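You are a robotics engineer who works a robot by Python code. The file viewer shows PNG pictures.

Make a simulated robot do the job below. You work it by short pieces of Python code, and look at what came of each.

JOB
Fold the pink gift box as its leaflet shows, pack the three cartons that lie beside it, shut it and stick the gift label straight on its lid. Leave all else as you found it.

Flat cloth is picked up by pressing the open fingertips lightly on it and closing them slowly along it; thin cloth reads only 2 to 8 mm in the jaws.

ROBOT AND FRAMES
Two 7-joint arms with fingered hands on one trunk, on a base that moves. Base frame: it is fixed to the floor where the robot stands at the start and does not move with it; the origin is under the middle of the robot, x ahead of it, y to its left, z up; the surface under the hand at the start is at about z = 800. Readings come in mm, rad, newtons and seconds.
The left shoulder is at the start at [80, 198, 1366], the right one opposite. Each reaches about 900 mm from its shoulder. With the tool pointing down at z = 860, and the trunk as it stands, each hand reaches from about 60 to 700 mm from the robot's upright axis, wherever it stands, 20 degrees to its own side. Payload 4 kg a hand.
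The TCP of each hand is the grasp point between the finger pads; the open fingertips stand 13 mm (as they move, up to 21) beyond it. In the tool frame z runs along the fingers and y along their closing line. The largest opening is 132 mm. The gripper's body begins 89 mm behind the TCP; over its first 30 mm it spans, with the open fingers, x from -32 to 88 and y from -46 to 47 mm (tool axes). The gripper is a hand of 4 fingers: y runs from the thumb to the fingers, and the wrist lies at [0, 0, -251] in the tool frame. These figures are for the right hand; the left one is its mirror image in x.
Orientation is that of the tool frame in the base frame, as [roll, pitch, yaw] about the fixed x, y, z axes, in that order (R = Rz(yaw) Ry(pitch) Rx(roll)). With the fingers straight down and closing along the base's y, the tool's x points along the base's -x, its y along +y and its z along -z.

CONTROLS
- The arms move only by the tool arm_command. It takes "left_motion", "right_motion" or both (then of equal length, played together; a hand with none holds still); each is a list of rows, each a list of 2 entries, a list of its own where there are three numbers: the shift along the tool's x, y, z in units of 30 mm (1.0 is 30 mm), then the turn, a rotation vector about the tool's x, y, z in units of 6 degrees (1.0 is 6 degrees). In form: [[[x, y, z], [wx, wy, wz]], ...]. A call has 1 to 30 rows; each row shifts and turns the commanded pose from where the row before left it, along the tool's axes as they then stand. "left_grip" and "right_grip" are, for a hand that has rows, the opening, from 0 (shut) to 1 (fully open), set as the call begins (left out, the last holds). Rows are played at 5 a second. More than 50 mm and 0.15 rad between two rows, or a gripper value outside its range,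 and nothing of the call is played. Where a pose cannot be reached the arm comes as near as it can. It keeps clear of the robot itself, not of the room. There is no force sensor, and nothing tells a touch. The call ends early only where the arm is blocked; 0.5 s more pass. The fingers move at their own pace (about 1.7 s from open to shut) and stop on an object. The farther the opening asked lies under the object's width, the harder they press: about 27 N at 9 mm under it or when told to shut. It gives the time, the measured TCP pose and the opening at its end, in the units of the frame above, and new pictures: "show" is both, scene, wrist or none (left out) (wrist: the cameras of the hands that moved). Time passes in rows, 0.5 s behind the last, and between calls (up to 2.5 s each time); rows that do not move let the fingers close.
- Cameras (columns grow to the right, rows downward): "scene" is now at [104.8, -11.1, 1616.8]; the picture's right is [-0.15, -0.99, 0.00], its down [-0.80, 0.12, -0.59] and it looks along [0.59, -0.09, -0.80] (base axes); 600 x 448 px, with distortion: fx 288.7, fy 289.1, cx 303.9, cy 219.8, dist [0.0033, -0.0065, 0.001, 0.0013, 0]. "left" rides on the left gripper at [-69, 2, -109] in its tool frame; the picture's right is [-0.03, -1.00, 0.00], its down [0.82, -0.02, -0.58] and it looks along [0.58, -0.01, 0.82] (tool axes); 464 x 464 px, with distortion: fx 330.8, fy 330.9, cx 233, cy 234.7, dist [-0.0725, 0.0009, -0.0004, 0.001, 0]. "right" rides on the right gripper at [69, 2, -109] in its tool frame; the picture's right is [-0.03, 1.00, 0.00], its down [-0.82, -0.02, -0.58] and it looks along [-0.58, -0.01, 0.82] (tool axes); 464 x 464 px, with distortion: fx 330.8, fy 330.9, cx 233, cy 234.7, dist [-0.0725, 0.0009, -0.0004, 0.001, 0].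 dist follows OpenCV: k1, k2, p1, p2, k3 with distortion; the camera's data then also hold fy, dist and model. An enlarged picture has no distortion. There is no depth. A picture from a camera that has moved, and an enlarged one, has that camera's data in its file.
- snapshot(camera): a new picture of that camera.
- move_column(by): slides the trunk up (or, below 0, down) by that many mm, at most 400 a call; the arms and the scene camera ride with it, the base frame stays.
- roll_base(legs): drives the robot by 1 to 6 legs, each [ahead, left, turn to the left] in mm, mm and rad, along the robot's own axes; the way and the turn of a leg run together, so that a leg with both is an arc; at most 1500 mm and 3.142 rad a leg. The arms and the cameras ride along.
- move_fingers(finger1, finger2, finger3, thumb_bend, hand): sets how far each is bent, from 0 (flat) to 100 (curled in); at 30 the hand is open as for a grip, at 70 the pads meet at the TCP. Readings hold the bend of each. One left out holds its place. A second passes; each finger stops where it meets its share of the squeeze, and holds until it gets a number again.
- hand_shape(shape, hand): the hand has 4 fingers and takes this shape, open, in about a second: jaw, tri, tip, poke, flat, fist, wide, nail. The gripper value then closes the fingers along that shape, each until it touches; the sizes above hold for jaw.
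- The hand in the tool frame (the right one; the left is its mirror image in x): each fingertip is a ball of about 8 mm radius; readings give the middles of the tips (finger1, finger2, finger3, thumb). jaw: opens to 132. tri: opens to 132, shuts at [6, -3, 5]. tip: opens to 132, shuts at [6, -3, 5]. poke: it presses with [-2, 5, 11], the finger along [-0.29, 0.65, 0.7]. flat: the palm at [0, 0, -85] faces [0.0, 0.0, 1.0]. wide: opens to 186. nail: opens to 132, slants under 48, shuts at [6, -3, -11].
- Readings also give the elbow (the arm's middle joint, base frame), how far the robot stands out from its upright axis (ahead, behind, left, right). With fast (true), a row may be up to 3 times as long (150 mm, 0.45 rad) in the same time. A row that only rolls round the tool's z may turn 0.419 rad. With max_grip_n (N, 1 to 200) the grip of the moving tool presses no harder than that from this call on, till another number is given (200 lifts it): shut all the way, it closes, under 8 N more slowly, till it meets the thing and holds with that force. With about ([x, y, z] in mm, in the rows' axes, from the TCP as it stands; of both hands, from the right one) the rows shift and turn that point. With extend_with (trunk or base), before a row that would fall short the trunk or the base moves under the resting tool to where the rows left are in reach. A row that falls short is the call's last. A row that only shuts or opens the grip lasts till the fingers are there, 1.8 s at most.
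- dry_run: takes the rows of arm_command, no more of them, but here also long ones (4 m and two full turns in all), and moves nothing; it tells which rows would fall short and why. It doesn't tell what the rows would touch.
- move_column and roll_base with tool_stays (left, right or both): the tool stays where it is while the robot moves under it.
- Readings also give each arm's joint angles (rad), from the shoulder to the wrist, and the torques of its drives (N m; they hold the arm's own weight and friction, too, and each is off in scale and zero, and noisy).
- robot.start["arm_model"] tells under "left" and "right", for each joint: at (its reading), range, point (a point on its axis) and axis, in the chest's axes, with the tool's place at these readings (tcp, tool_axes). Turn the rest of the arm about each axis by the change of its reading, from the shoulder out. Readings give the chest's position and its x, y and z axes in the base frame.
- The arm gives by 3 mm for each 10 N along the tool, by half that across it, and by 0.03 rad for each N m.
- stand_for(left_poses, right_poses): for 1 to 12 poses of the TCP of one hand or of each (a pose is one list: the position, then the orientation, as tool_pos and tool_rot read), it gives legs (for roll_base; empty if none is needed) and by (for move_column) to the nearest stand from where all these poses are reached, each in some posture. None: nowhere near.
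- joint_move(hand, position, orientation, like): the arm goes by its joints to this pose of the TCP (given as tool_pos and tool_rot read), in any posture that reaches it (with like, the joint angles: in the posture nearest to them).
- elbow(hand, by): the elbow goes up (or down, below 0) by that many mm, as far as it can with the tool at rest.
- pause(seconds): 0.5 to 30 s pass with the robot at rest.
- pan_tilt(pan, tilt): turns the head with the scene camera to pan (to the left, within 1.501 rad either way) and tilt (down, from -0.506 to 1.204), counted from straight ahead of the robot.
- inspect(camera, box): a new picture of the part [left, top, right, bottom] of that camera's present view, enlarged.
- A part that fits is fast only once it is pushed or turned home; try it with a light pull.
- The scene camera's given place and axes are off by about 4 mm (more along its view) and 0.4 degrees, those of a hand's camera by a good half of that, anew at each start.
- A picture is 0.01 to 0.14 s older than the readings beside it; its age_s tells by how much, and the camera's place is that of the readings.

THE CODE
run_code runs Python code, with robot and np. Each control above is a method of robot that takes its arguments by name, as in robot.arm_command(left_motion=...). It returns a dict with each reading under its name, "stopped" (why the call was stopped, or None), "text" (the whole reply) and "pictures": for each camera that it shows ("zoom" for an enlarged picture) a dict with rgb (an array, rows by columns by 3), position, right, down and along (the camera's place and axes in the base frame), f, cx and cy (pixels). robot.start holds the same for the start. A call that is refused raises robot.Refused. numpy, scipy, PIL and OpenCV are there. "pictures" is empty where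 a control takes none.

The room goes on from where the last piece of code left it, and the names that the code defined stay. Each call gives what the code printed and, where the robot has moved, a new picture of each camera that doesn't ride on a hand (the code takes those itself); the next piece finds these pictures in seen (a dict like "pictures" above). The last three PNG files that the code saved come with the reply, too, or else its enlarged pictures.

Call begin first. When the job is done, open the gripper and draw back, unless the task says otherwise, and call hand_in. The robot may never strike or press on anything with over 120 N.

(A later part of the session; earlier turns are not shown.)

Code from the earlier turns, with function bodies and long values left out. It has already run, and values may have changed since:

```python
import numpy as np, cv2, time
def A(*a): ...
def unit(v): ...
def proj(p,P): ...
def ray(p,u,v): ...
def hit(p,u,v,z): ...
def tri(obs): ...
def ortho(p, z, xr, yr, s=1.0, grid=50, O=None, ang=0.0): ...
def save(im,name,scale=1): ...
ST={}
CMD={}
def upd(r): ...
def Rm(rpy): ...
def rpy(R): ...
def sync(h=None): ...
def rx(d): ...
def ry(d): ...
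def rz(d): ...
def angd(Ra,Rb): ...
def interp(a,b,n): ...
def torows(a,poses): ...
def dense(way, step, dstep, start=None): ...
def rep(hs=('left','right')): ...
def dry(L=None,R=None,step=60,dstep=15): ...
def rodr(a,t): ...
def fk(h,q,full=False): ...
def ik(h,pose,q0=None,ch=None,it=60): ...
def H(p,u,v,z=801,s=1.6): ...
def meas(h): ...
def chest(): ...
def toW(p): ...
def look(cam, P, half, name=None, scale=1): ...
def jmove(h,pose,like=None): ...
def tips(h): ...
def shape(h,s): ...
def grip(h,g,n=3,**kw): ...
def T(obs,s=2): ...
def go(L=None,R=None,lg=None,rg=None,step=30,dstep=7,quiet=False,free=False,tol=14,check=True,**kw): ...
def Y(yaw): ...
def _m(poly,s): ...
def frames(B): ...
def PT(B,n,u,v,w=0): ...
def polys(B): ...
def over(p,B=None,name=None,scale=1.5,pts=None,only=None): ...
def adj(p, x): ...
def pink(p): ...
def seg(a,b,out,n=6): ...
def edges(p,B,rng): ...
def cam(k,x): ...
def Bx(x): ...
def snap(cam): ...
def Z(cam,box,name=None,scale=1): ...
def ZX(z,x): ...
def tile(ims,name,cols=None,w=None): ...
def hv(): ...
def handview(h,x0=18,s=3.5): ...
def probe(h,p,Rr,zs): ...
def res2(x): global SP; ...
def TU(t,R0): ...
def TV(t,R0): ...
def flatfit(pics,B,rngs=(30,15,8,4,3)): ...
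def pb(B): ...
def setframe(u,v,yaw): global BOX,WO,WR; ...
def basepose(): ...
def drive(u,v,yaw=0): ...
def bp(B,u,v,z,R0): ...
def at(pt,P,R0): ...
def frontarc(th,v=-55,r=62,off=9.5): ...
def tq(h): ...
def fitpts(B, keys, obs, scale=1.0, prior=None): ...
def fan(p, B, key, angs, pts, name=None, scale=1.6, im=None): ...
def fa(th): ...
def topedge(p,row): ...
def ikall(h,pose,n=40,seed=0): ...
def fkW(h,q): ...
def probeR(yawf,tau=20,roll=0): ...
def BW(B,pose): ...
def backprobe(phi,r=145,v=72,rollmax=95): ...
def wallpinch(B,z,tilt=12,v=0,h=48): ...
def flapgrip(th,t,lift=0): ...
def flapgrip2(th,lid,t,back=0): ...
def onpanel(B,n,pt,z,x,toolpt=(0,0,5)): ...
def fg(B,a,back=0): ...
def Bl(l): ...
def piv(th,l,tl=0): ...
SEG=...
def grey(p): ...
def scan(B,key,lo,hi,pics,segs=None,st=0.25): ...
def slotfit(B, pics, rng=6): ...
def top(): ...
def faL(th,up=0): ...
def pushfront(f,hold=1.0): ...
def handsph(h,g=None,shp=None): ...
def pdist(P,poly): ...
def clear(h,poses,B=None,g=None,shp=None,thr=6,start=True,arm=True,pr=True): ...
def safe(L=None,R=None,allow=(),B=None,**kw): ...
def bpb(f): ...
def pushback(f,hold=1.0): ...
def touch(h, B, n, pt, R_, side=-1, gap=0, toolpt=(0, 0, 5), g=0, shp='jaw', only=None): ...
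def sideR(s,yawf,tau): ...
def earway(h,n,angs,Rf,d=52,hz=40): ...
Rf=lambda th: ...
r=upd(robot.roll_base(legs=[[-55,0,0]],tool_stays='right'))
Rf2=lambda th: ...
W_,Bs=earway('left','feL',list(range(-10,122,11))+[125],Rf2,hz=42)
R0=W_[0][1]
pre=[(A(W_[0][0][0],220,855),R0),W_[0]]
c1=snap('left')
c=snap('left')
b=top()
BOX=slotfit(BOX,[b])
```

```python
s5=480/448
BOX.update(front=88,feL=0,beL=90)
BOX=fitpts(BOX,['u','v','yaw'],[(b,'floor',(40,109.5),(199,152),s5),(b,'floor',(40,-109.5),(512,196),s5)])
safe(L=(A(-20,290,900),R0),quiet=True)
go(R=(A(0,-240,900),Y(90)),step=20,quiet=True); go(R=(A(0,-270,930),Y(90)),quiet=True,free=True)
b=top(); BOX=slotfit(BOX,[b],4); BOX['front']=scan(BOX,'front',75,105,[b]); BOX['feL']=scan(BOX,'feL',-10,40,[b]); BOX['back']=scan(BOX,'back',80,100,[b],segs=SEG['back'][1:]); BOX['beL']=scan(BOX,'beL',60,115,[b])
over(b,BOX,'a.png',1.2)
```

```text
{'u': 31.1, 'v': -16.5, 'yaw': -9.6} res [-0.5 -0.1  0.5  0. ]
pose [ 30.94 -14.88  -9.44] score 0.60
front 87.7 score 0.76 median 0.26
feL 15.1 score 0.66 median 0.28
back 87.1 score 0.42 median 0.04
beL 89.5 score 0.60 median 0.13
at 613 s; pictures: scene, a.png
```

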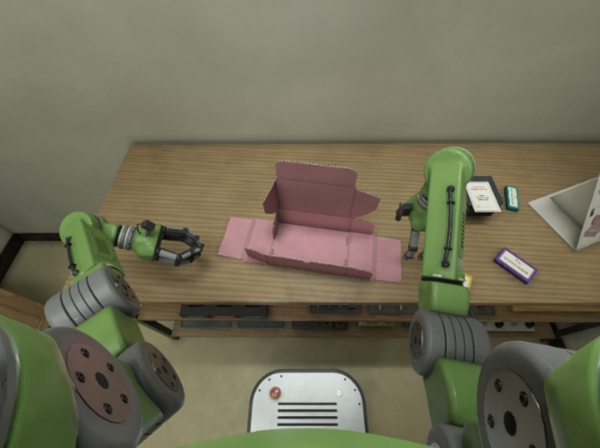

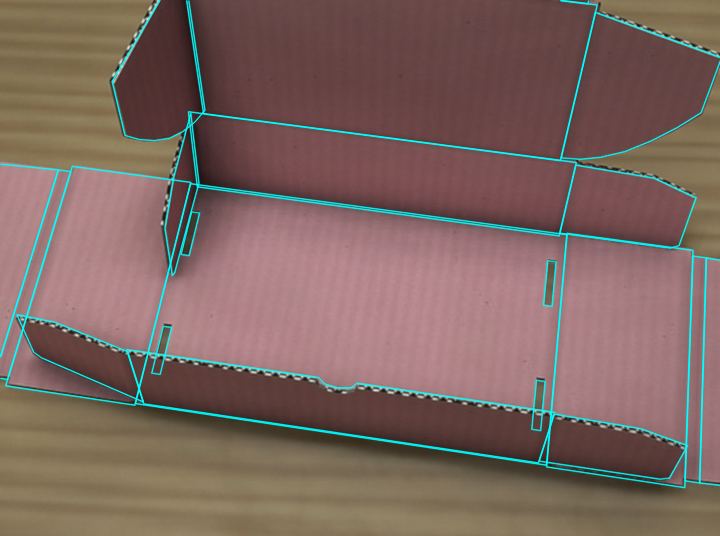

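```python
def wallpinch(B,z,tilt=2,v=0,h=45):
    P=PT(B,'front',-75-h,v,-1.2); return (A(P[0],P[1],z),rz(B['yaw'])@TU(tilt,Y(90)))
safe(R=[(A(-70,-240,940),Y(90)),wallpinch(BOX,925,v=25)],rg=0.3,free=True,quiet=True)
safe(R=wallpinch(BOX,850,v=25),step=12,quiet=True); grip('right',0,8)
B1=dict(BOX,u=10,v=10,yaw=0)
go(R=wallpinch(B1,850,v=25),step=6); go(R=wallpinch(B1,847.5,v=25),step=6); BOX=B1
b=top(); BOX=slotfit(BOX,[b],4); over(b,BOX,'a.png',1.0)
```

```text
right pos [-67.92  33.6  850.1 ] err [-0.95 -1.4   0.1 ] ang 0.1 w 0.1 q [-0.64, -0.36, 1.13, 0.96, 0.7, -2.12, -1.78]
  right pos [-67.78  34.62 848.4 ] err [-0.81 -0.38  0.9 ] ang 0.1 w 0.1 q [-0.64, -0.36, 1.13, 0.96, 0.7, -2.11, -1.79]
pose [ 8.83 10.79  0.03] score 0.59
at 623 s; pictures: scene, a.png
```

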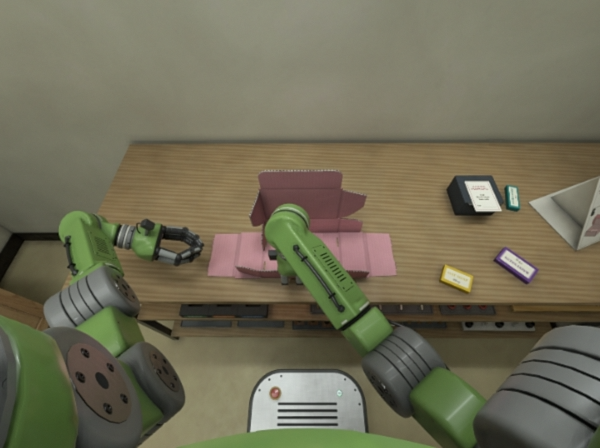

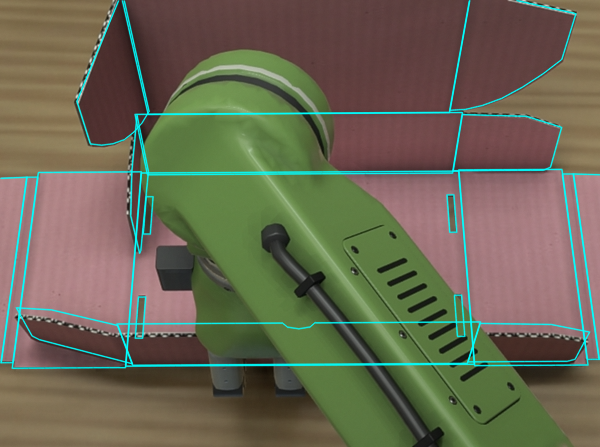

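```python
W_,Bs=earway('left','feL',list(range(3,124,10))+[127],Rf2,hz=42)
R0=W_[0][1]
pre=[(A(W_[0][0][0],240,860),R0),W_[0]]
safe(L=pre,step=20,free=True)
go(L=W_[1:7],step=8,quiet=True); c0=snap('left')
go(L=W_[7:],step=8); upd(robot.pause(seconds=1.5))
c1=snap('left')
go(L=[(W_[-1][0]+A(0,25,0),W_[-1][1]),(W_[-1][0]+A(0,90,20),W_[-1][1])],step=10,quiet=True)
c=snap('left'); b=top(); BOX=slotfit(BOX,[b],3); BOX['feL']=scan(BOX,'feL',60,115,[c]); BOX['beL']=scan(BOX,'beL',60,115,[c])
tile([over(c1,dict(BOX,feL=124)),over(c,BOX),over(b,BOX)],'a.png',w=450)
```

```text
left pos [-101.08  181.47  843.6 ] err [-1.6   0.06 -0.58] ang 0.3 w 0.0 q [0.63, -0.39, 1.18, 0.45, 1.86, -2.49, 0.37]
  left pos [-15.22 112.8  848.1 ] err [-0.74  0.05  0.56] ang 0.2 w 0.0 q [0.38, -0.26, 1.03, 0.55, 1.76, -2.1, 0.35]
pose [ 8.37 10.66  0.08] score 0.59
feL 93.0 score 0.39 median 0.02
beL 92.5 score 0.35 median 0.00
at 635 s; pictures: scene, a.png
```

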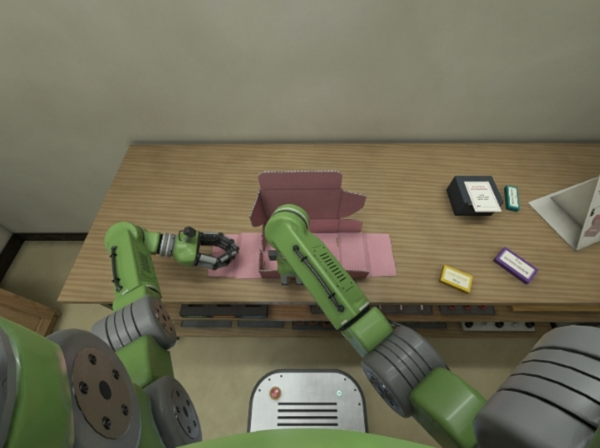

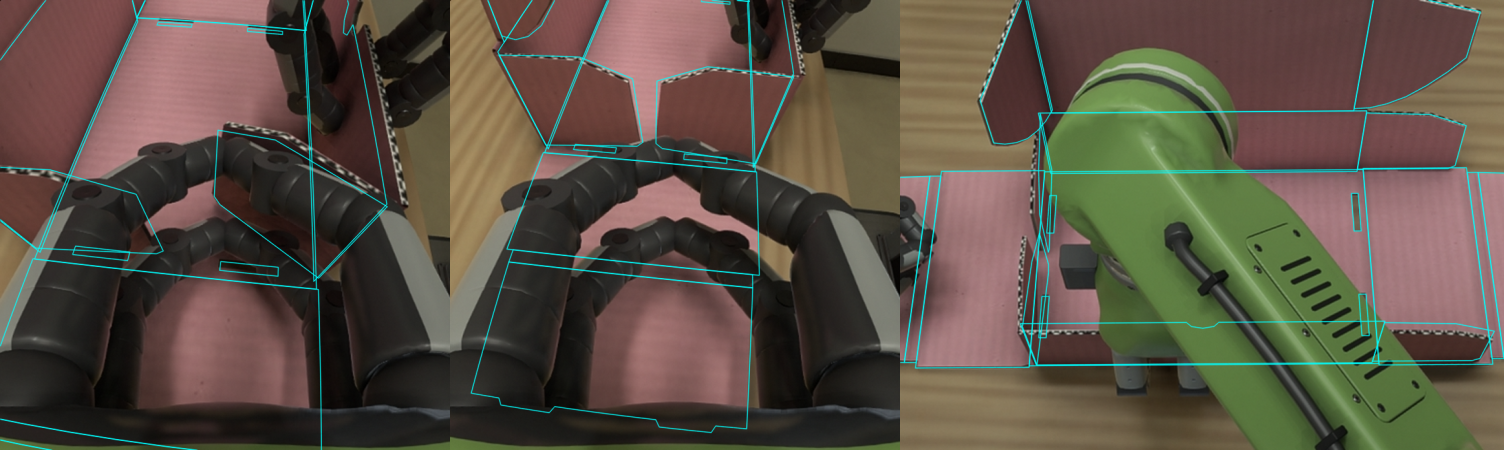

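```python
BOX['front']=scan(BOX,'front',75,100,[b],segs=[('front',(-151,70),(-151,110)),('feR',(-148,-120),(-146,-157))]); BOX['feL']=scan(BOX,'feL',70,105,[b]); BOX['beL']=scan(BOX,'beL',70,105,[b])
W_,Bs=earway('left','feL',[80,95,105,115,122,127],Rf2,hz=42)
go(L=[(W_[0][0]+A(0,25,0),W_[0][1])]+W_,step=10,quiet=True); upd(robot.pause(seconds=1.5))
go(L=[(W_[-1][0]+A(0,25,0),W_[-1][1]),(W_[-1][0]+A(0,130,30),W_[-1][1])],step=10,quiet=True)
grip('right',0.3,5)
safe(R=[wallpinch(BOX,925,v=25),(A(-60,-260,940),Y(90))],allow=['front'],quiet=True,free=True)
b=top(); BOX=slotfit(BOX,[b],3); BOX['front']=scan(BOX,'front',75,100,[b]); BOX['back']=scan(BOX,'back',80,100,[b],segs=SEG['back'][1:]); BOX['feL']=scan(BOX,'feL',70,105,[b]); BOX['beL']=scan(BOX,'beL',70,105,[b])
over(b,BOX,'a.png',1.2)
```

```text
front 84.3 score 0.71 median 0.22
feL 86.4 score 0.69 median 0.24
beL 89.4 score 0.61 median 0.12
pose [ 7.62 10.82  0.23] score 0.65
front 85.0 score 0.77 median 0.24
back 87.5 score 0.36 median 0.02
feL 92.9 score 0.69 median 0.26
beL 89.3 score 0.62 median 0.13
at 648 s; pictures: scene, a.png
```

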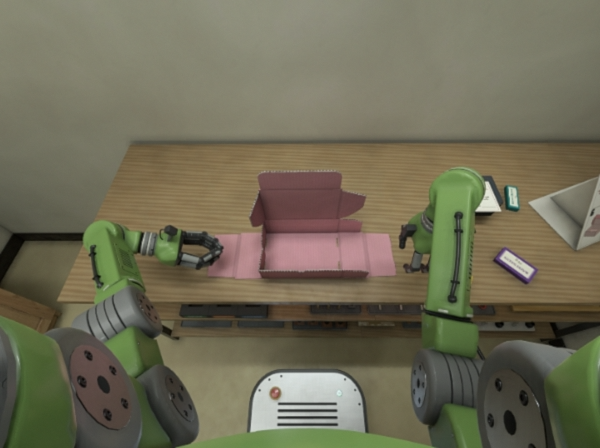

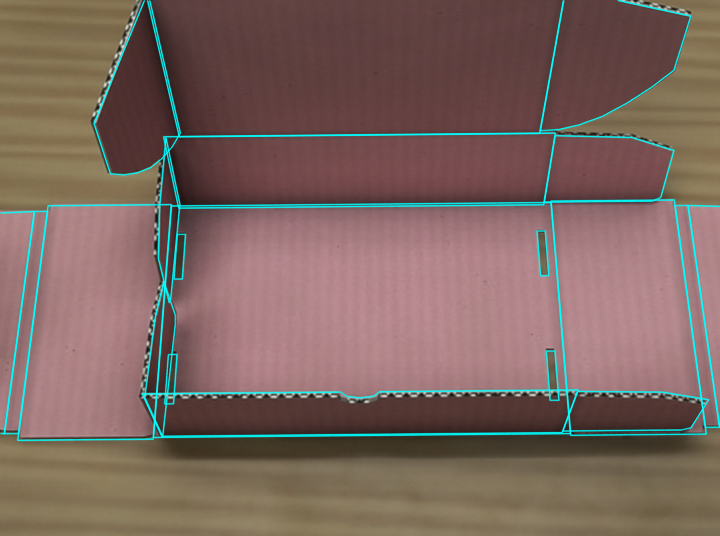

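```python
safe(L=[(A(-60,270,930),TV(-20,Y(110))),(A(-75,200,940),Y(90)),wallpinch(BOX,925,v=-25)],lg=0.3,free=True,quiet=True)
safe(L=wallpinch(BOX,850,v=-25),step=12,quiet=True); grip('left',0,8)
go(L=wallpinch(BOX,847.5,tilt=-1,v=-25),step=6)
grip('right',0,8)
b=top(); BOX=slotfit(BOX,[b],3); BOX['front']=scan(BOX,'front',75,100,[b],segs=[('front',(-151,-80),(-151,-110)),('feR',(-148,-120),(-146,-157))])
Rf3=lambda th: sideR(-1,np.interp(th,[0,60,120],[0,0,5]),27)
W_,Bs=earway('right','feR',list(range(-10,124,10))+[127],Rf3,hz=42); clear('right',W_,Bs)
R0=W_[0][1]
pre=[(A(-70,-260,900),R0),(A(W_[0][0][0],-215,860),R0),W_[0]]
safe(R=pre,step=20,free=True)
go(R=W_[1:],step=8); upd(robot.pause(seconds=1.5))
c1=snap('right')
go(R=[(W_[-1][0]+A(0,-25,0),W_[-1][1]),(W_[-1][0]+A(0,-100,20),W_[-1][1])],step=10,quiet=True)
c=snap('right'); b=top(); BOX=slotfit(BOX,[b],3); BOX['feR']=scan(BOX,'feR',60,115,[b])
tile([over(c1,dict(BOX,feR=124)),over(b,BOX)],'a.png',w=450)
```

```text
left pos [-72.32 -13.95 847.9 ] err [-0.91  0.54  0.4 ] ang 0.2 w 0.0 q [-0.58, -0.37, 1.1, 1.01, 0.77, -2.18, -1.79]
pose [ 2.87 10.09  0.01] score 0.61
front 84.8 score 0.69 median 0.23
clear right {'feR': (0.1, 'tip3', '11/15')}
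right hand would fall short: row 4, 5, 6, 7, 8, 9, 10, 11, 12, 13, 14, 15, 16, 17, 18 (row 4: joint 7 at its end (1 is at the shoulder); short by 3.0 mm and 0.244 rad; another posture of the arm reaches the last pose; with extend_with the robot looks for a place from which the rows are in reach)
Traceback (most recent call last):
  File "code95", line 11, in <module>
    safe(R=pre,step=20,free=True)
    ~~~~^^^^^^^^^^^^^^^^^^^^^^^^^
RuntimeError: dry run fails (18 rows)
at 666 s; pictures: scene, 825_zoom.png
```

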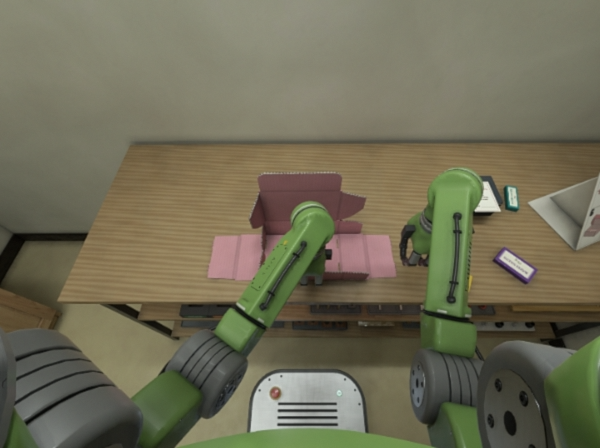

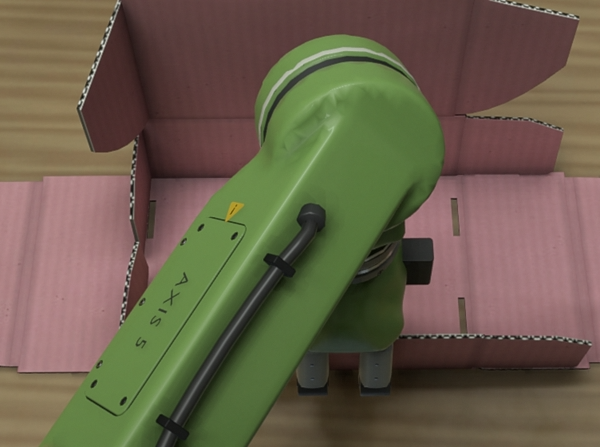

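```python
pre=[(A(-50,-280,940),Y(0)),(A(-50,-280,930),TV(20,Y(-80))),(A(-70,-260,900),R0),(A(W_[0][0][0],-215,860),R0),W_[0]]
safe(R=pre[:3],step=25,free=True); safe(R=pre[3:],step=20,free=True)
go(R=W_[1:],step=8); upd(robot.pause(seconds=1.5))
c1=snap('right')
go(R=[(W_[-1][0]+A(0,-25,0),W_[-1][1]),(W_[-1][0]+A(0,-100,20),W_[-1][1])],step=10,quiet=True)
c=snap('right'); b=top(); BOX=slotfit(BOX,[b],3); BOX['feR']=scan(BOX,'feR',60,115,[b])
tile([over(c1,dict(BOX,feR=124)),over(c,BOX),over(b,BOX)],'a.png',w=450)
```

```text
right pos [ -71.11 -261.47  901.  ] err [-1.11 -1.47  1.  ] ang 0.3 w 0.0 q [0.73, -0.14, 1.36, 0.06, 2.01, -2.72, 0.52]
  right pos [-127.81 -151.46  842.1 ] err [-1.44 -0.71  1.45] ang 0.2 w 0.0 q [0.58, -0.62, 1.35, 0.5, 1.82, -2.41, 0.32]
  right pos [-22.86 -91.15 848.9 ] err [ 0.19  0.32 -1.27] ang 0.2 w 0.0 q [0.32, -0.36, 1.17, 0.46, 1.72, -2.01, 0.3]
pose [ 2.46 10.33 -0.26] score 0.60
feR 88.0 score 0.67 median 0.22
at 686 s; pictures: scene, a.png
```

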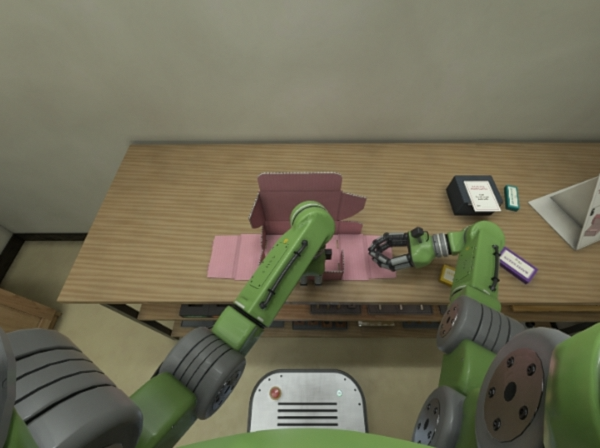

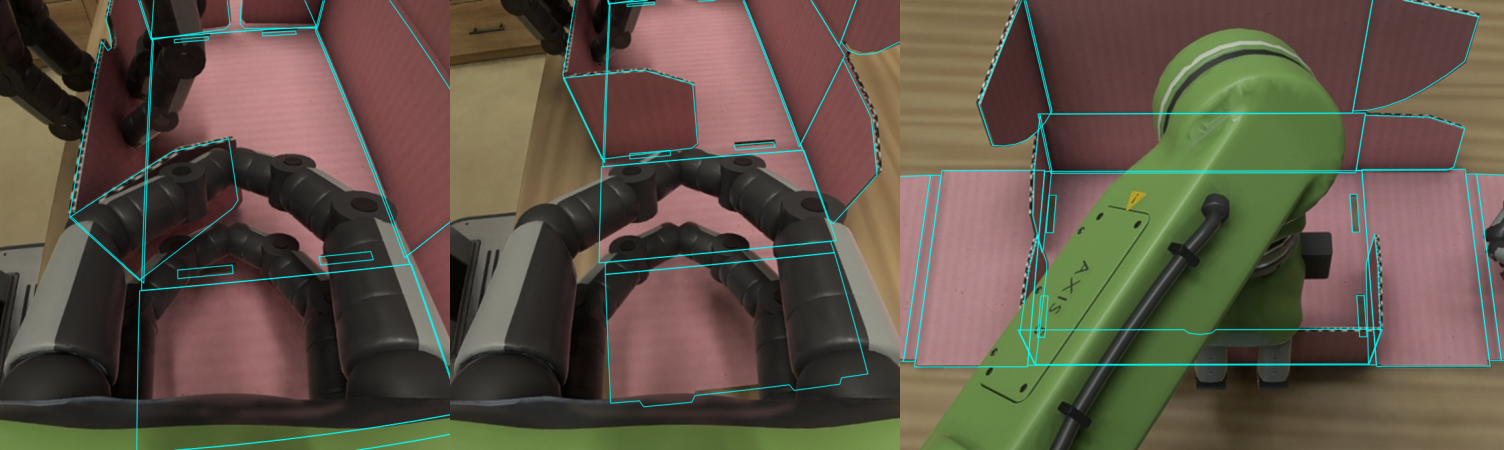

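```python
W_,Bs=earway('right','feR',[80,95,105,115,122,126],Rf3,hz=42)
go(R=[(W_[0][0]+A(0,-25,0),W_[0][1])]+W_,step=10,quiet=True); upd(robot.pause(seconds=1))
go(R=[(W_[-1][0]+A(0,-25,0),W_[-1][1]),(W_[-1][0]+A(0,-120,20),W_[-1][1])],step=10,quiet=True)
b=top(); BOX=slotfit(BOX,[b],3); BOX['feR']=scan(BOX,'feR',60,115,[b]); BOX['back']=scan(BOX,'back',80,100,[b],segs=SEG['back'][1:])
Rf4=lambda th: sideR(-1,np.interp(th,[0,50,120],[25,12,0]),22)
W_,Bs=earway('right','beR',list(range(-10,124,10))+[126],Rf4,hz=40); clear('right',W_,Bs)
R0=W_[0][1]; print(W_[0][0])
pre=[(A(W_[0][0][0]-20,-235,865),R0),W_[0]]
safe(R=pre,step=20,free=True)
go(R=W_[1:],step=8); upd(robot.pause(seconds=1.5))
c1=snap('right')
go(R=[(W_[-1][0]+A(0,-25,0),W_[-1][1]),(W_[-1][0]+A(0,-100,20),W_[-1][1])],step=10,quiet=True)
c=snap('right'); b=top(); BOX=slotfit(BOX,[b],3); BOX['beR']=scan(BOX,'beR',60,115,[b])
tile([over(c1,dict(BOX,beR=124)),over(c,BOX),over(b,BOX)],'a.png',w=450)
```

```text
pose [ 2.45 10.49 -0.33] score 0.55
feR 92.3 score 0.67 median 0.23
back 88.0 score 0.38 median 0.04
clear right {'beR': (0.2, 'tip0', '12/15'), 'feR': (-0.5, 'mid3', '15/15')}
[ 155.33 -145.89  840.3 ]
  right pos [ 155.64 -145.23  838.7 ] err [ 0.31  0.67 -1.6 ] ang 0.1 w 0.0 q [0.34, 0.37, 0.5, 0.26, 1.72, -1.57, 0.09]
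  right pos [ 24.45 -90.5  844.7 ] err [-0.47  1.26 -0.17] ang 0.2 w 0.0 q [0.29, 0.1, 0.76, 0.3, 1.79, -2.05, 0.21]
pose [ 2.51 10.4  -0.44] score 0.56
beR 88.0 score 0.67 median 0.14
at 707 s; pictures: scene, a.png
```

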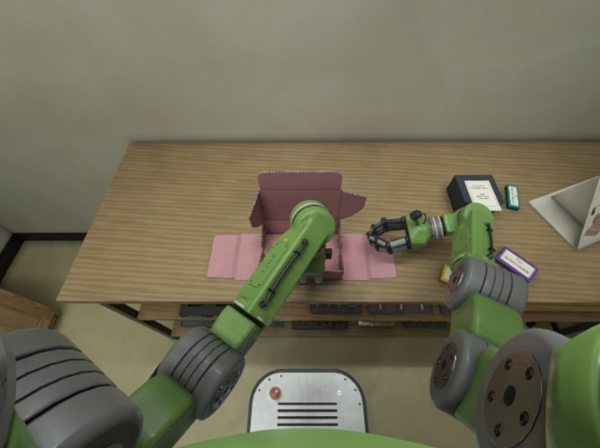

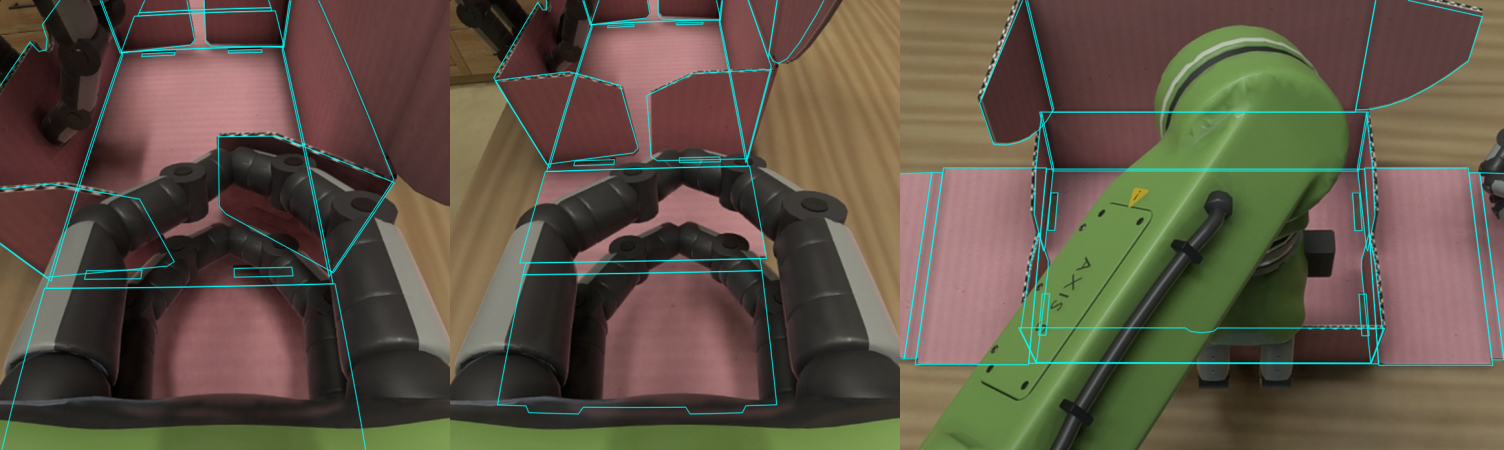

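```python
W_,Bs=earway('right','beR',[80,95,105,115,122,126],Rf4,hz=40)
go(R=[(W_[0][0]+A(0,-25,0),W_[0][1])]+W_,step=10,quiet=True); upd(robot.pause(seconds=1))
go(R=[(W_[-1][0]+A(0,-25,0),W_[-1][1]),(W_[-1][0]+A(0,-120,20),W_[-1][1])],step=10,quiet=True)
b=top(); BOX=slotfit(BOX,[b],3); BOX['beR']=scan(BOX,'beR',60,115,[b]); BOX['feR']=scan(BOX,'feR',60,115,[b])
Rs=sideR(-1,0,17)
safe(R=[(A(0,-310,860),Rs),(A(0,-300,832),Rs)],step=20,free=True)
def rot_about(pose,P,Rr): return (P+Rr@(pose[0]-P),Rr@pose[1])
def rolled(B,ang,s):
    # box rolled about its floor edge on side s (+1 left), the other side rises
    P=PT(B,'floor',0,s*117,-2.4); Rr=rz(B['yaw'])@rx(-s*ang)@rz(-B['yaw']); c=P+Rr@(A(B['u'],B['v'],B['z'])-P)
    return P,Rr,dict(B,u=c[0],v=c[1],z=c[2],roll=-s*ang,**{'side'+('L' if s>0 else 'R'):ang})
L0=CMD['left']; ways=[rot_about(L0,*rolled(BOX,a,1)[:2]) for a in(4,8,12,14)]
go(L=ways,step=5,dstep=2); Br=rolled(BOX,14,1)[2]
c=snap('right'); b=look('scene',(0,-20,850),330)
tile([over(c,Br),over(b,Br)],'a.png',w=520)
```

```text
pose [ 2.63 10.57 -0.3 ] score 0.51
beR 91.5 score 0.68 median 0.12
feR 92.0 score 0.68 median 0.21
right hand would fall short: row 5, 6, 7, 8 (row 5: the arm is stretched; short by 7.0 mm and 0.0 rad; the last pose is in reach with the trunk moved by -50.0 mm; with extend_with the robot looks for a place from which the rows are in reach)
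Traceback (most recent call last):
  File "code98", line 7, in <module>
    safe(R=[(A(0,-310,860),Rs),(A(0,-300,832),Rs)],step=20,free=True)
    ~~~~^^^^^^^^^^^^^^^^^^^^^^^^^^^^^^^^^^^^^^^^^^^^^^^^^^^^^^^^^^^^^
RuntimeError: dry run fails (8 rows)
at 714 s; pictures: scene, 869_zoom.png
```

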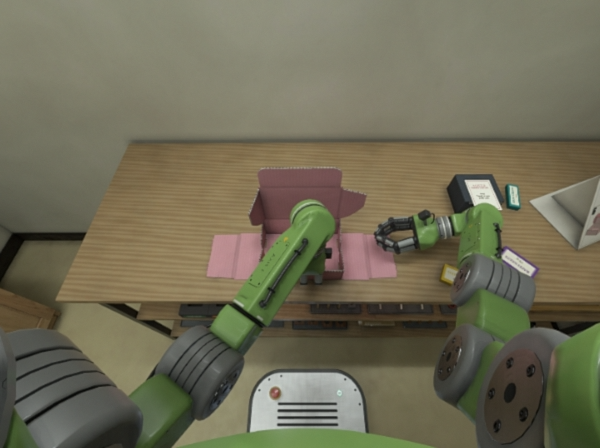

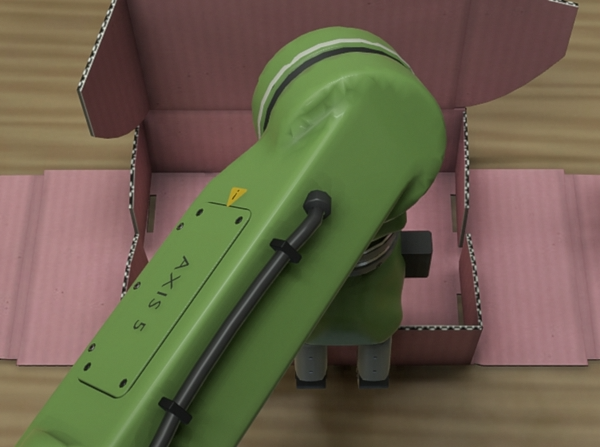

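```python
def rot_about(pose,P,Rr): return (P+Rr@(pose[0]-P),Rr@pose[1])
def rolled(B,ang,s):
    P=PT(B,'floor',0,s*117,-2.4); Rr=rz(B['yaw'])@rx(-s*ang)@rz(-B['yaw']); c=P+Rr@(A(B['u'],B['v'],B['z'])-P)
    return P,Rr,dict(B,u=c[0],v=c[1],z=c[2],roll=-s*ang,**{'side'+('L' if s>0 else 'R'):ang})
safe(R=[(A(-10,-260,920),TV(35,Y(-80))),(A(-10,-280,920),TV(30,Y(0)))],step=25,free=True)
shape('right','nail'); grip('right',0.36,6)
hook=np.mean(ST['right_fingertips'][2:],0); print(hook)
L0=CMD['left']; ways=[rot_about(L0,*rolled(BOX,a,1)[:2]) for a in(3,6,8)]
go(L=ways,step=5,dstep=2); Br=rolled(BOX,8,1)[2]
E=PT(Br,'inR',0,-272.5); print(E)
Rh=rz(BOX['yaw'])@TV(30,Y(0))
safe(R=[at(hook,E+A(-3,-22,20),Rh),at(hook,E+A(-3,-22,-20),Rh)],B=Br,step=12,free=True)
c=snap('right'); b=look('scene',(0,-20,850),330)
tile([over(c,Br),over(b,Br)],'a.png',w=520)
```

```text
right pos [  -8.92 -279.16  918.4 ] err [ 1.08  0.84 -1.6 ] ang 0.2 w 0.0 q [0.49, -0.16, 1.07, 0.87, 1.6, -2.64, -0.81]
right nail 121.5 [31.0, 33.0, 33.0, 33.0] [[18.4, 71.1, 5.3], [-18.7, 68.4, 7.0], [-18.0, -67.4, 8.5], [18.8, -70.1, 6.7]]
[ -0.2  -32.   -10.85]
  left pos [-74.24  -5.47 865.8 ] err [-2.87  0.99 -1.06] ang 0.2 w 0.0 q [-0.48, -0.55, 1.33, 0.92, 0.8, -2.01, -1.98]
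[   1.22 -257.8   856.37]
  right pos [  -2.6  -247.49  842.  ] err [-0.79 -0.83 -0.97] ang 0.3 w 48.8 q [0.42, -0.09, 0.78, 0.96, 1.36, -2.34, -1.03]
at 725 s; pictures: scene, a.png
```

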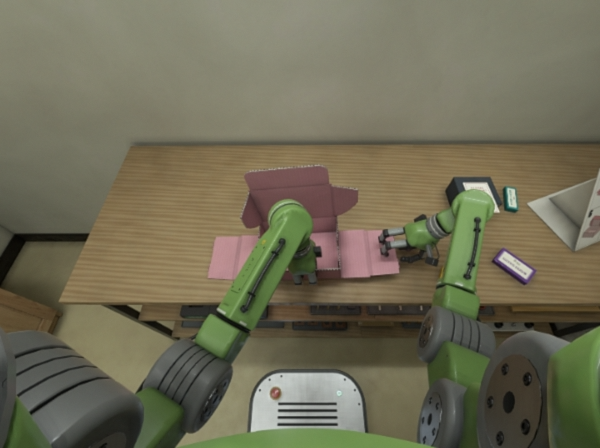

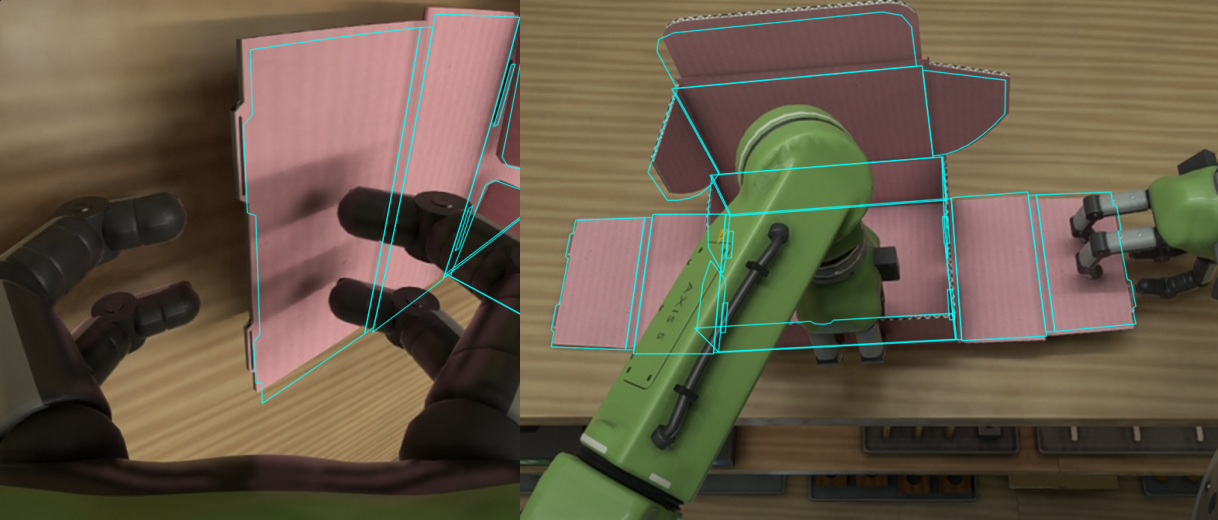

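```python
def sideB(B,nm,phi,bend=None):
    bend=28*min(1,phi/33) if bend is None else bend
    return dict(B,**{'side'+nm:phi,'rim'+nm:bend*0.54,'in'+nm:bend*0.46})
def hookpose(B,nm,tilt,hk,d=256):
    s=1 if nm=='L' else -1
    return at(hk,PT(B,'in'+nm,-3,s*d,-10.4),rz(BOX['yaw'])@TV(-s*tilt,Y(180 if s>0 else 0)))
go(R=[at(hook,E+A(-3,16,-20),Rh),hookpose(Br,'R',30,hook)],step=6,quiet=True)
go(L=[rot_about(L0,*rolled(BOX,4,1)[:2]),L0],R=[hookpose(sideB(rolled(BOX,4,1)[2],'R',8),'R',30,hook),hookpose(sideB(BOX,'R',18),'R',30,hook)],step=4,dstep=2)
go(R=[hookpose(sideB(BOX,'R',f),'R',30,hook) for f in range(23,64,5)],step=8)
Bq=sideB(BOX,'R',63); c=snap('right'); b=look('scene',(0,-20,850),300)
tile([over(c,Bq),over(b,Bq)],'a.png',w=520)
```

```text
left pos [-72.19 -15.4  849.  ] err [-0.77 -0.91  1.5 ] ang 0.2 w 0.0 q [-0.57, -0.44, 1.28, 0.82, 0.7, -2.06, -1.87]
  right pos [  -2.38 -202.42  856.4 ] err [-0.68  1.44 -0.72] ang 0.1 w 48.8 q [0.32, -0.18, 0.86, 1.02, 1.37, -2.32, -0.93]
  right pos [  -0.19 -117.3   937.6 ] err [ 1.05  0.56 -0.89] ang 0.2 w 48.7 q [0.11, -0.33, 1.15, 1.07, 1.49, -2.44, -0.56]
at 734 s; pictures: scene, a.png
```

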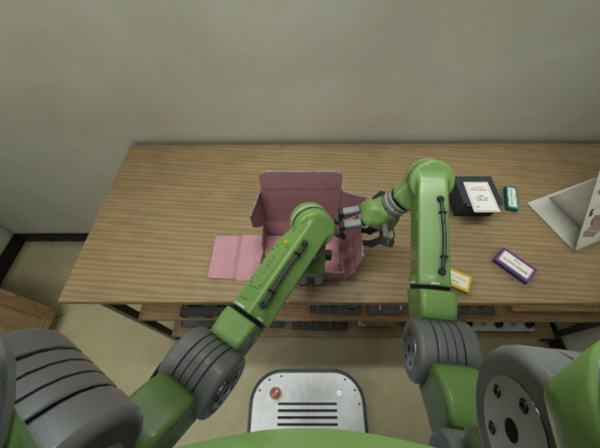

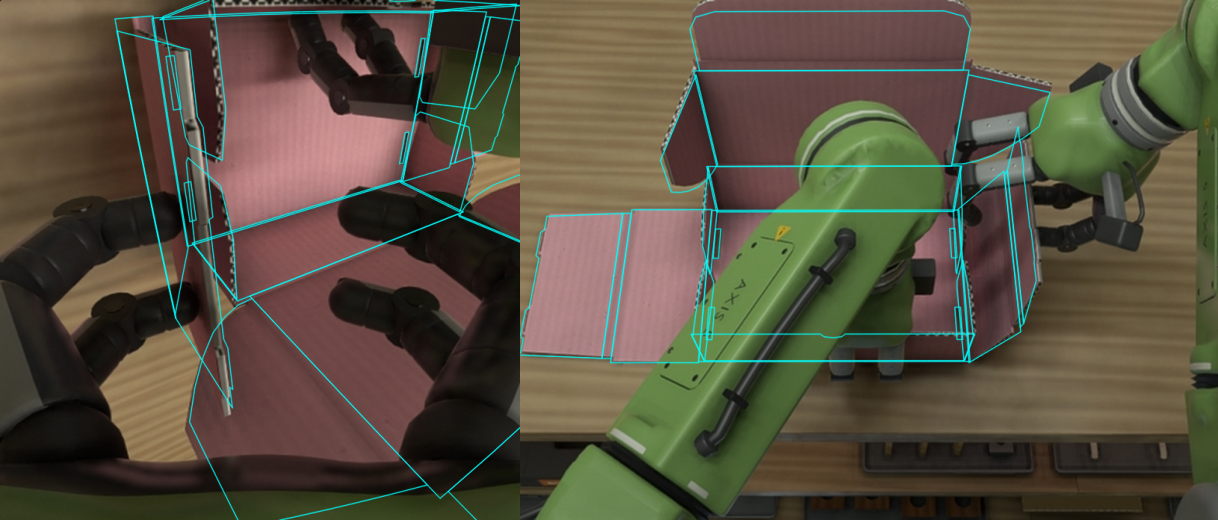

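```python
go(R=[hookpose(sideB(BOX,'R',f,bd),'R',30,hook) for f,bd in((55,14),(45,7),(33,0))],step=10,quiet=True)
grip('left',0.25,5)
go(L=[wallpinch(BOX,852,tilt=-1,v=-25),wallpinch(BOX,852,tilt=-1,v=38)],step=12,quiet=True)
c=snap('right'); b=top(); BOX=slotfit(BOX,[b],3); BOX['front']=scan(BOX,'front',75,100,[b],segs=[('front',(-151,-30),(-151,-105))])
Bq=sideB(BOX,'R',35,0); tile([over(c,Bq),over(b,Bq)],'a.png',w=480)
```

```text
pose [ 2.27 10.02 -0.77] score 0.33
front 85.9 score 0.77 median 0.20
at 740 s; pictures: scene, a.png
```

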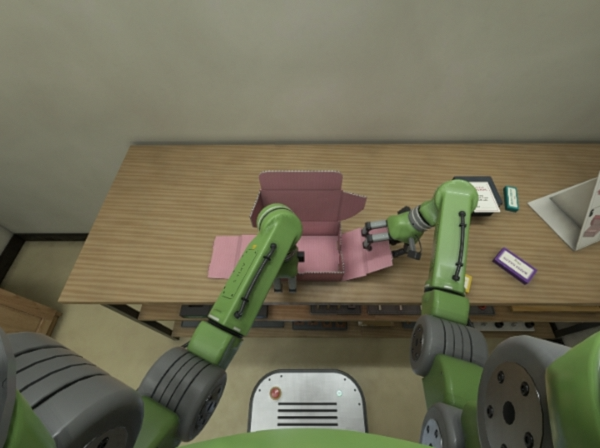

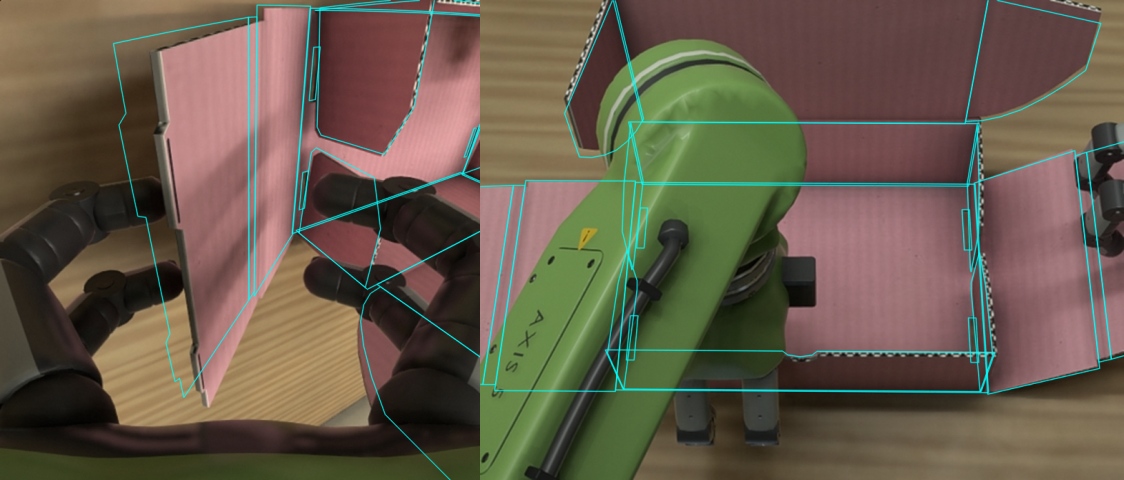

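```python
grip('left',0,8); go(L=wallpinch(BOX,848.5,tilt=-5,v=38),step=4)
go(R=[hookpose(sideB(BOX,'R',f,bd),'R',30,hook) for f,bd in((42,6),(52,12),(62,17),(70,19),(78,20),(85,21),(90,23),(90,32))],step=8)
Bq=sideB(BOX,'R',90,32); c=snap('right'); b=look('scene',(0,-20,850),220)
tile([over(c,Bq),over(b,Bq)],'a.png',w=560)
```

```text
left pos [-76.17  48.42 850.4 ] err [-0.51 -0.65  1.9 ] ang 0.1 w 0.1 q [-0.41, -0.54, 1.34, 0.86, 0.78, -2.16, -1.98]
  right pos [ -2.24 -48.   943.6 ] err [-0.5   2.25  0.55] ang 0.5 w 48.8 q [-0.07, -0.35, 1.15, 1.11, 1.38, -2.31, -0.48]
at 749 s; pictures: scene, a.png
```

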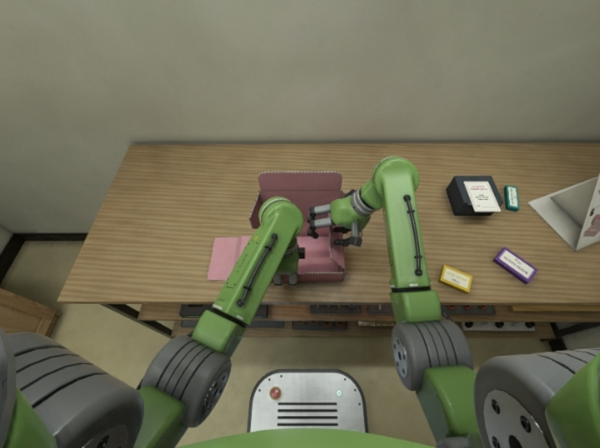

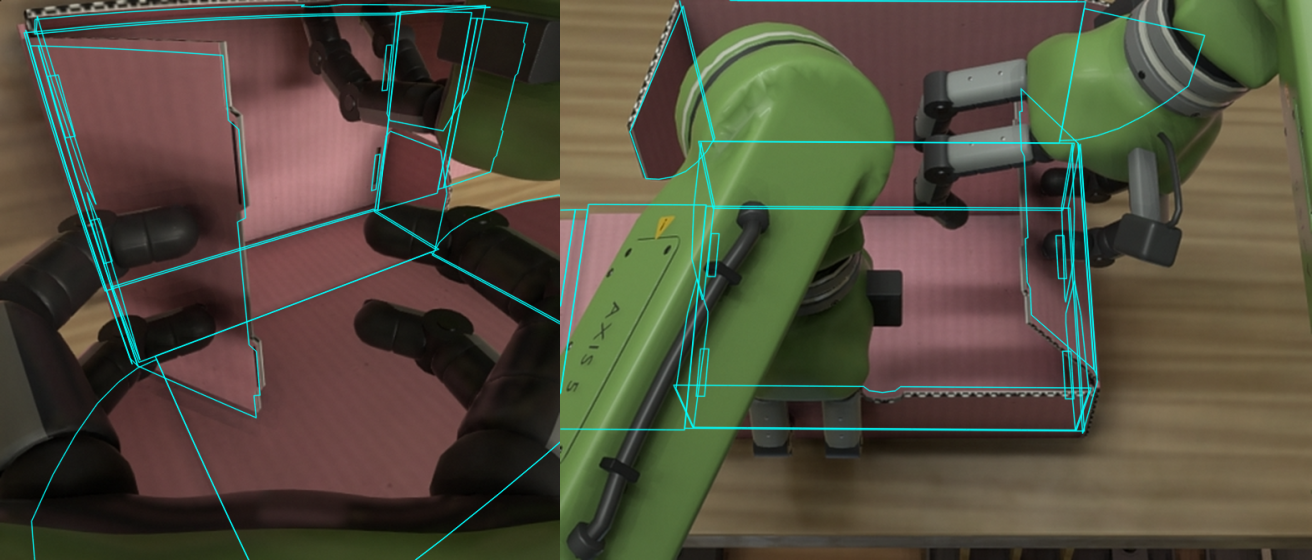

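```python
BOX['u']-=4; BOX['front']=89
go(R=[hookpose(sideB(BOX,'R',90,bd),'R',32,hook) for bd in(42,52,62,75)],step=8)
upd(robot.pause(seconds=1))
Bq=sideB(BOX,'R',90,75); c0=snap('right')
go(R=[hookpose(sideB(BOX,'R',f,bd),'R',32,hook) for f,bd in((90,55),(88,38),(75,30),(60,22))],step=10,quiet=True)
c1=snap('right')
p_,R_=CMD['right']
go(R=[(p_+A(0,-20,45),R_),(p_+A(0,-130,45),R_)],step=15,quiet=True)
c=snap('right'); b=look('scene',(0,-20,850),220); BOX=slotfit(BOX,[b],3)
Bq2=sideB(BOX,'R',60,35)
tile([over(c0,Bq),over(c,Bq2),over(b,Bq2)],'a.png',w=480)
```

```text
right pos [ -6.43 -17.21 915.4 ] err [-1.11  0.95  1.06] ang 0.3 w 48.7 q [-0.13, -0.32, 1.05, 1.13, 1.31, -2.15, -0.56]
pose [-0.9  10.55 -0.51] score 0.27
at 759 s; pictures: scene, a.png
```

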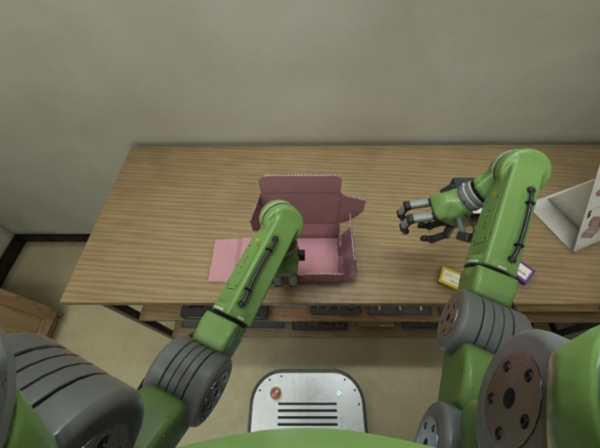

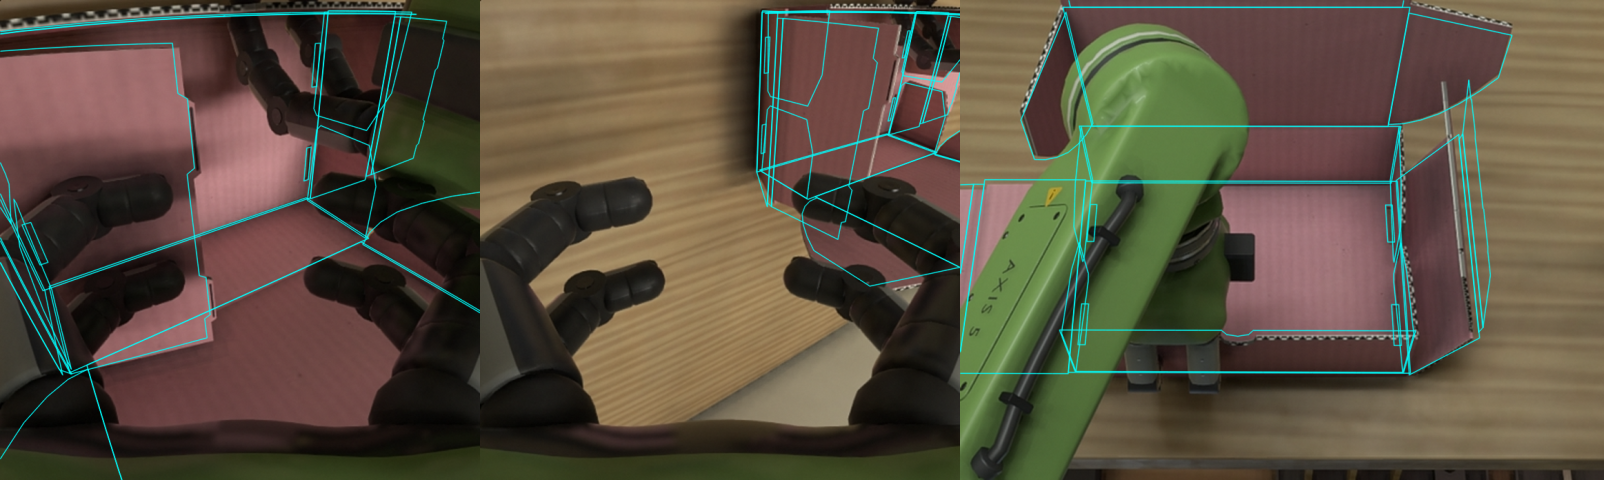

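```python
BOX=sideB(BOX,'R',60,45); BOX['front']=86.5
def twotip(B,nm,phi,beta,r=55,gap=2.0,tiltmax=55,zo=50,u0=-4,dist=None):
    s=1 if nm=='L' else -1; Bq=dict(B,**{'side'+nm:phi,'rim'+nm:min(90,beta*0.54),'in'+nm:beta-min(90,beta*0.54)})
    I=PT(Bq,'in'+nm,u0,s*(201+r),-10.4); zi=I[2]-801
    O=PT(dict(Bq,**{'side'+nm:90}),'side'+nm,u0,s*(117+min(zo,zi+2)),-10.4-gap)
    inw=rz(B['yaw'])@A(0,-s,0); d=I-O; tilt=np.degrees(np.arctan2(d[2],d@inw)); D=np.linalg.norm(d)
    if tilt>tiltmax or phi<90: tilt=min(tilt,tiltmax); D=dist or D; O=I-D*(inw*np.cos(np.radians(tilt))+A(0,0,np.sin(np.radians(tilt))))
    R_=rz(B['yaw'])@TV(-s*tilt,Y(180 if s>0 else 0))
    return at((0,0,5),(I+O)/2,R_),(D-16)/132,Bq,tilt
shape('right','jaw'); grip('right',0.55,6); print(ST['right_width'],ST['right_fingertips'])
seq=[twotip(BOX,'R',f,bt,dist=88) for f,bt in((48,38),(60,45),(70,50),(80,56))]+[twotip(BOX,'R',90,bt) for bt in np.arange(62,181,7.8)]
for ps,g,Bq,tl in seq: print(round(Bq['sideR']),round(Bq['rimR']+Bq['inR']),ps[0],round(g*132),round(tl),clear('right',[ps],[Bq],g=g,thr=4,pr=False))
print(dry(R=[s[0] for s in seq]).split('\n')[0])
```

```text
right jaw 125.4 [31.0, 31.0, 30.0, 33.0] [[18.0, 73.2, 5.4], [-17.9, 73.6, 4.8], [-18.1, -73.5, 5.0], [17.3, -73.0, 5.6]]
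72.4 [[17.4, 43.9, 4.6], [-18.1, 44.8, 5.0], [-18.2, -43.8, 5.0], [18.5, -45.0, 4.8]]
48 38 [  -6.79 -202.74  886.14] 72 55 {'inR': (-0.0, 'tip1', '1/1')}
60 45 [  -6.49 -169.38  897.34] 72 55 {'inR': (0.0, 'tip0', '1/1')}
70 50 [  -6.25 -141.41  899.7 ] 72 55 {'inR': (-0.0, 'tip1', '1/1')}
80 56 [  -6.   -113.14  895.33] 72 55 {'inR': (-0.0, 'tip0', '1/1')}
90 62 [ -5.8  -91.55 887.92] 74 48 {'sideR': (2.0, 'tip2', '1/1'), 'inR': (0.0, 'tip0', '1/1')}
90 70 [ -5.78 -88.89 884.91] 72 43 {'sideR': (2.0, 'tip2', '1/1'), 'inR': (-0.0, 'tip1', '1/1')}
90 78 [ -5.76 -86.65 881.61] 71 38 {'sideR': (2.0, 'tip3', '1/1'), 'inR': (-0.0, 'tip0', '1/1')}
90 85 [ -5.74 -84.88 878.06] 68 32 {'sideR': (2.0, 'tip2', '1/1'), 'inR': (-0.0, 'tip0', '1/1')}
90 93 [ -5.73 -83.6  874.34] 66 27 {'sideR': (2.0, 'tip2', '1/1'), 'inR': (0.0, 'tip1', '1/1')}
90 101 [ -5.73 -82.82 870.51] 63 22 {'sideR': (2.0, 'tip2', '1/1'), 'inR': (0.0, 'tip0', '1/1')}
90 109 [ -5.72 -82.54 866.64] 60 16 {'sideR': (2.0, 'tip2', '1/1'), 'inR': (-0.0, 'tip0', '1/1')}
90 117 [ -5.73 -82.78 862.8 ] 57 11 {'sideR': (2.0, 'tip2', '1/1'), 'inR': (0.0, 'tip0', '1/1')}
90 124 [ -5.73 -83.5  859.06] 54 5 {'sideR': (2.0, 'tip3', '1/1'), 'inR': (-0.0, 'tip0', '1/1')}
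90 132 [ -5.74 -84.69 855.47] 50 -1 {'sideR': (2.0, 'tip2', '1/1'), 'inR': (-0.0, 'tip0', '1/1')}
90 140 [ -5.76 -86.79 849.17] 46 -2 {'sideR': (2.0, 'tip2', '1/1'), 'inR': (-0.0, 'tip0', '1/1')}
90 148 [ -5.78 -89.35 843.15] 41 -2 {'sideR': (2.0, 'tip3', '1/1'), 'inR': (-0.0, 'tip0', '1/1')}
90 156 [ -5.81 -92.28 837.9 ] 35 -2 {'sideR': (2.0, 'tip2', '1/1'), 'inR': (0.0, 'tip0', '1/1')}
90 163 [ -5.84 -95.51 833.49] 28 -3 {'sideR': (2.0, 'tip2', '1/1'), 'inR': (0.0, 'tip0', '1/1')}
90 171 [ -5.87 -98.97 830.35] 21 -3 {'sideR': (2.0, 'tip2', '1/1'), 'inR': (0.0, 'tip0', '1/1')}
90 179 [  -5.9  -102.57  828.43] 14 -4 {'feR': (2.9, 'tip0', '1/1'), 'beR': (3.2, 'tip1', '1/1'), 'sideR': (2.0, 'tip2', '1/1'), 'inR': (0.0, 'tip0', '1/1')}
every row is in reach
at 762 s; pictures: scene
```

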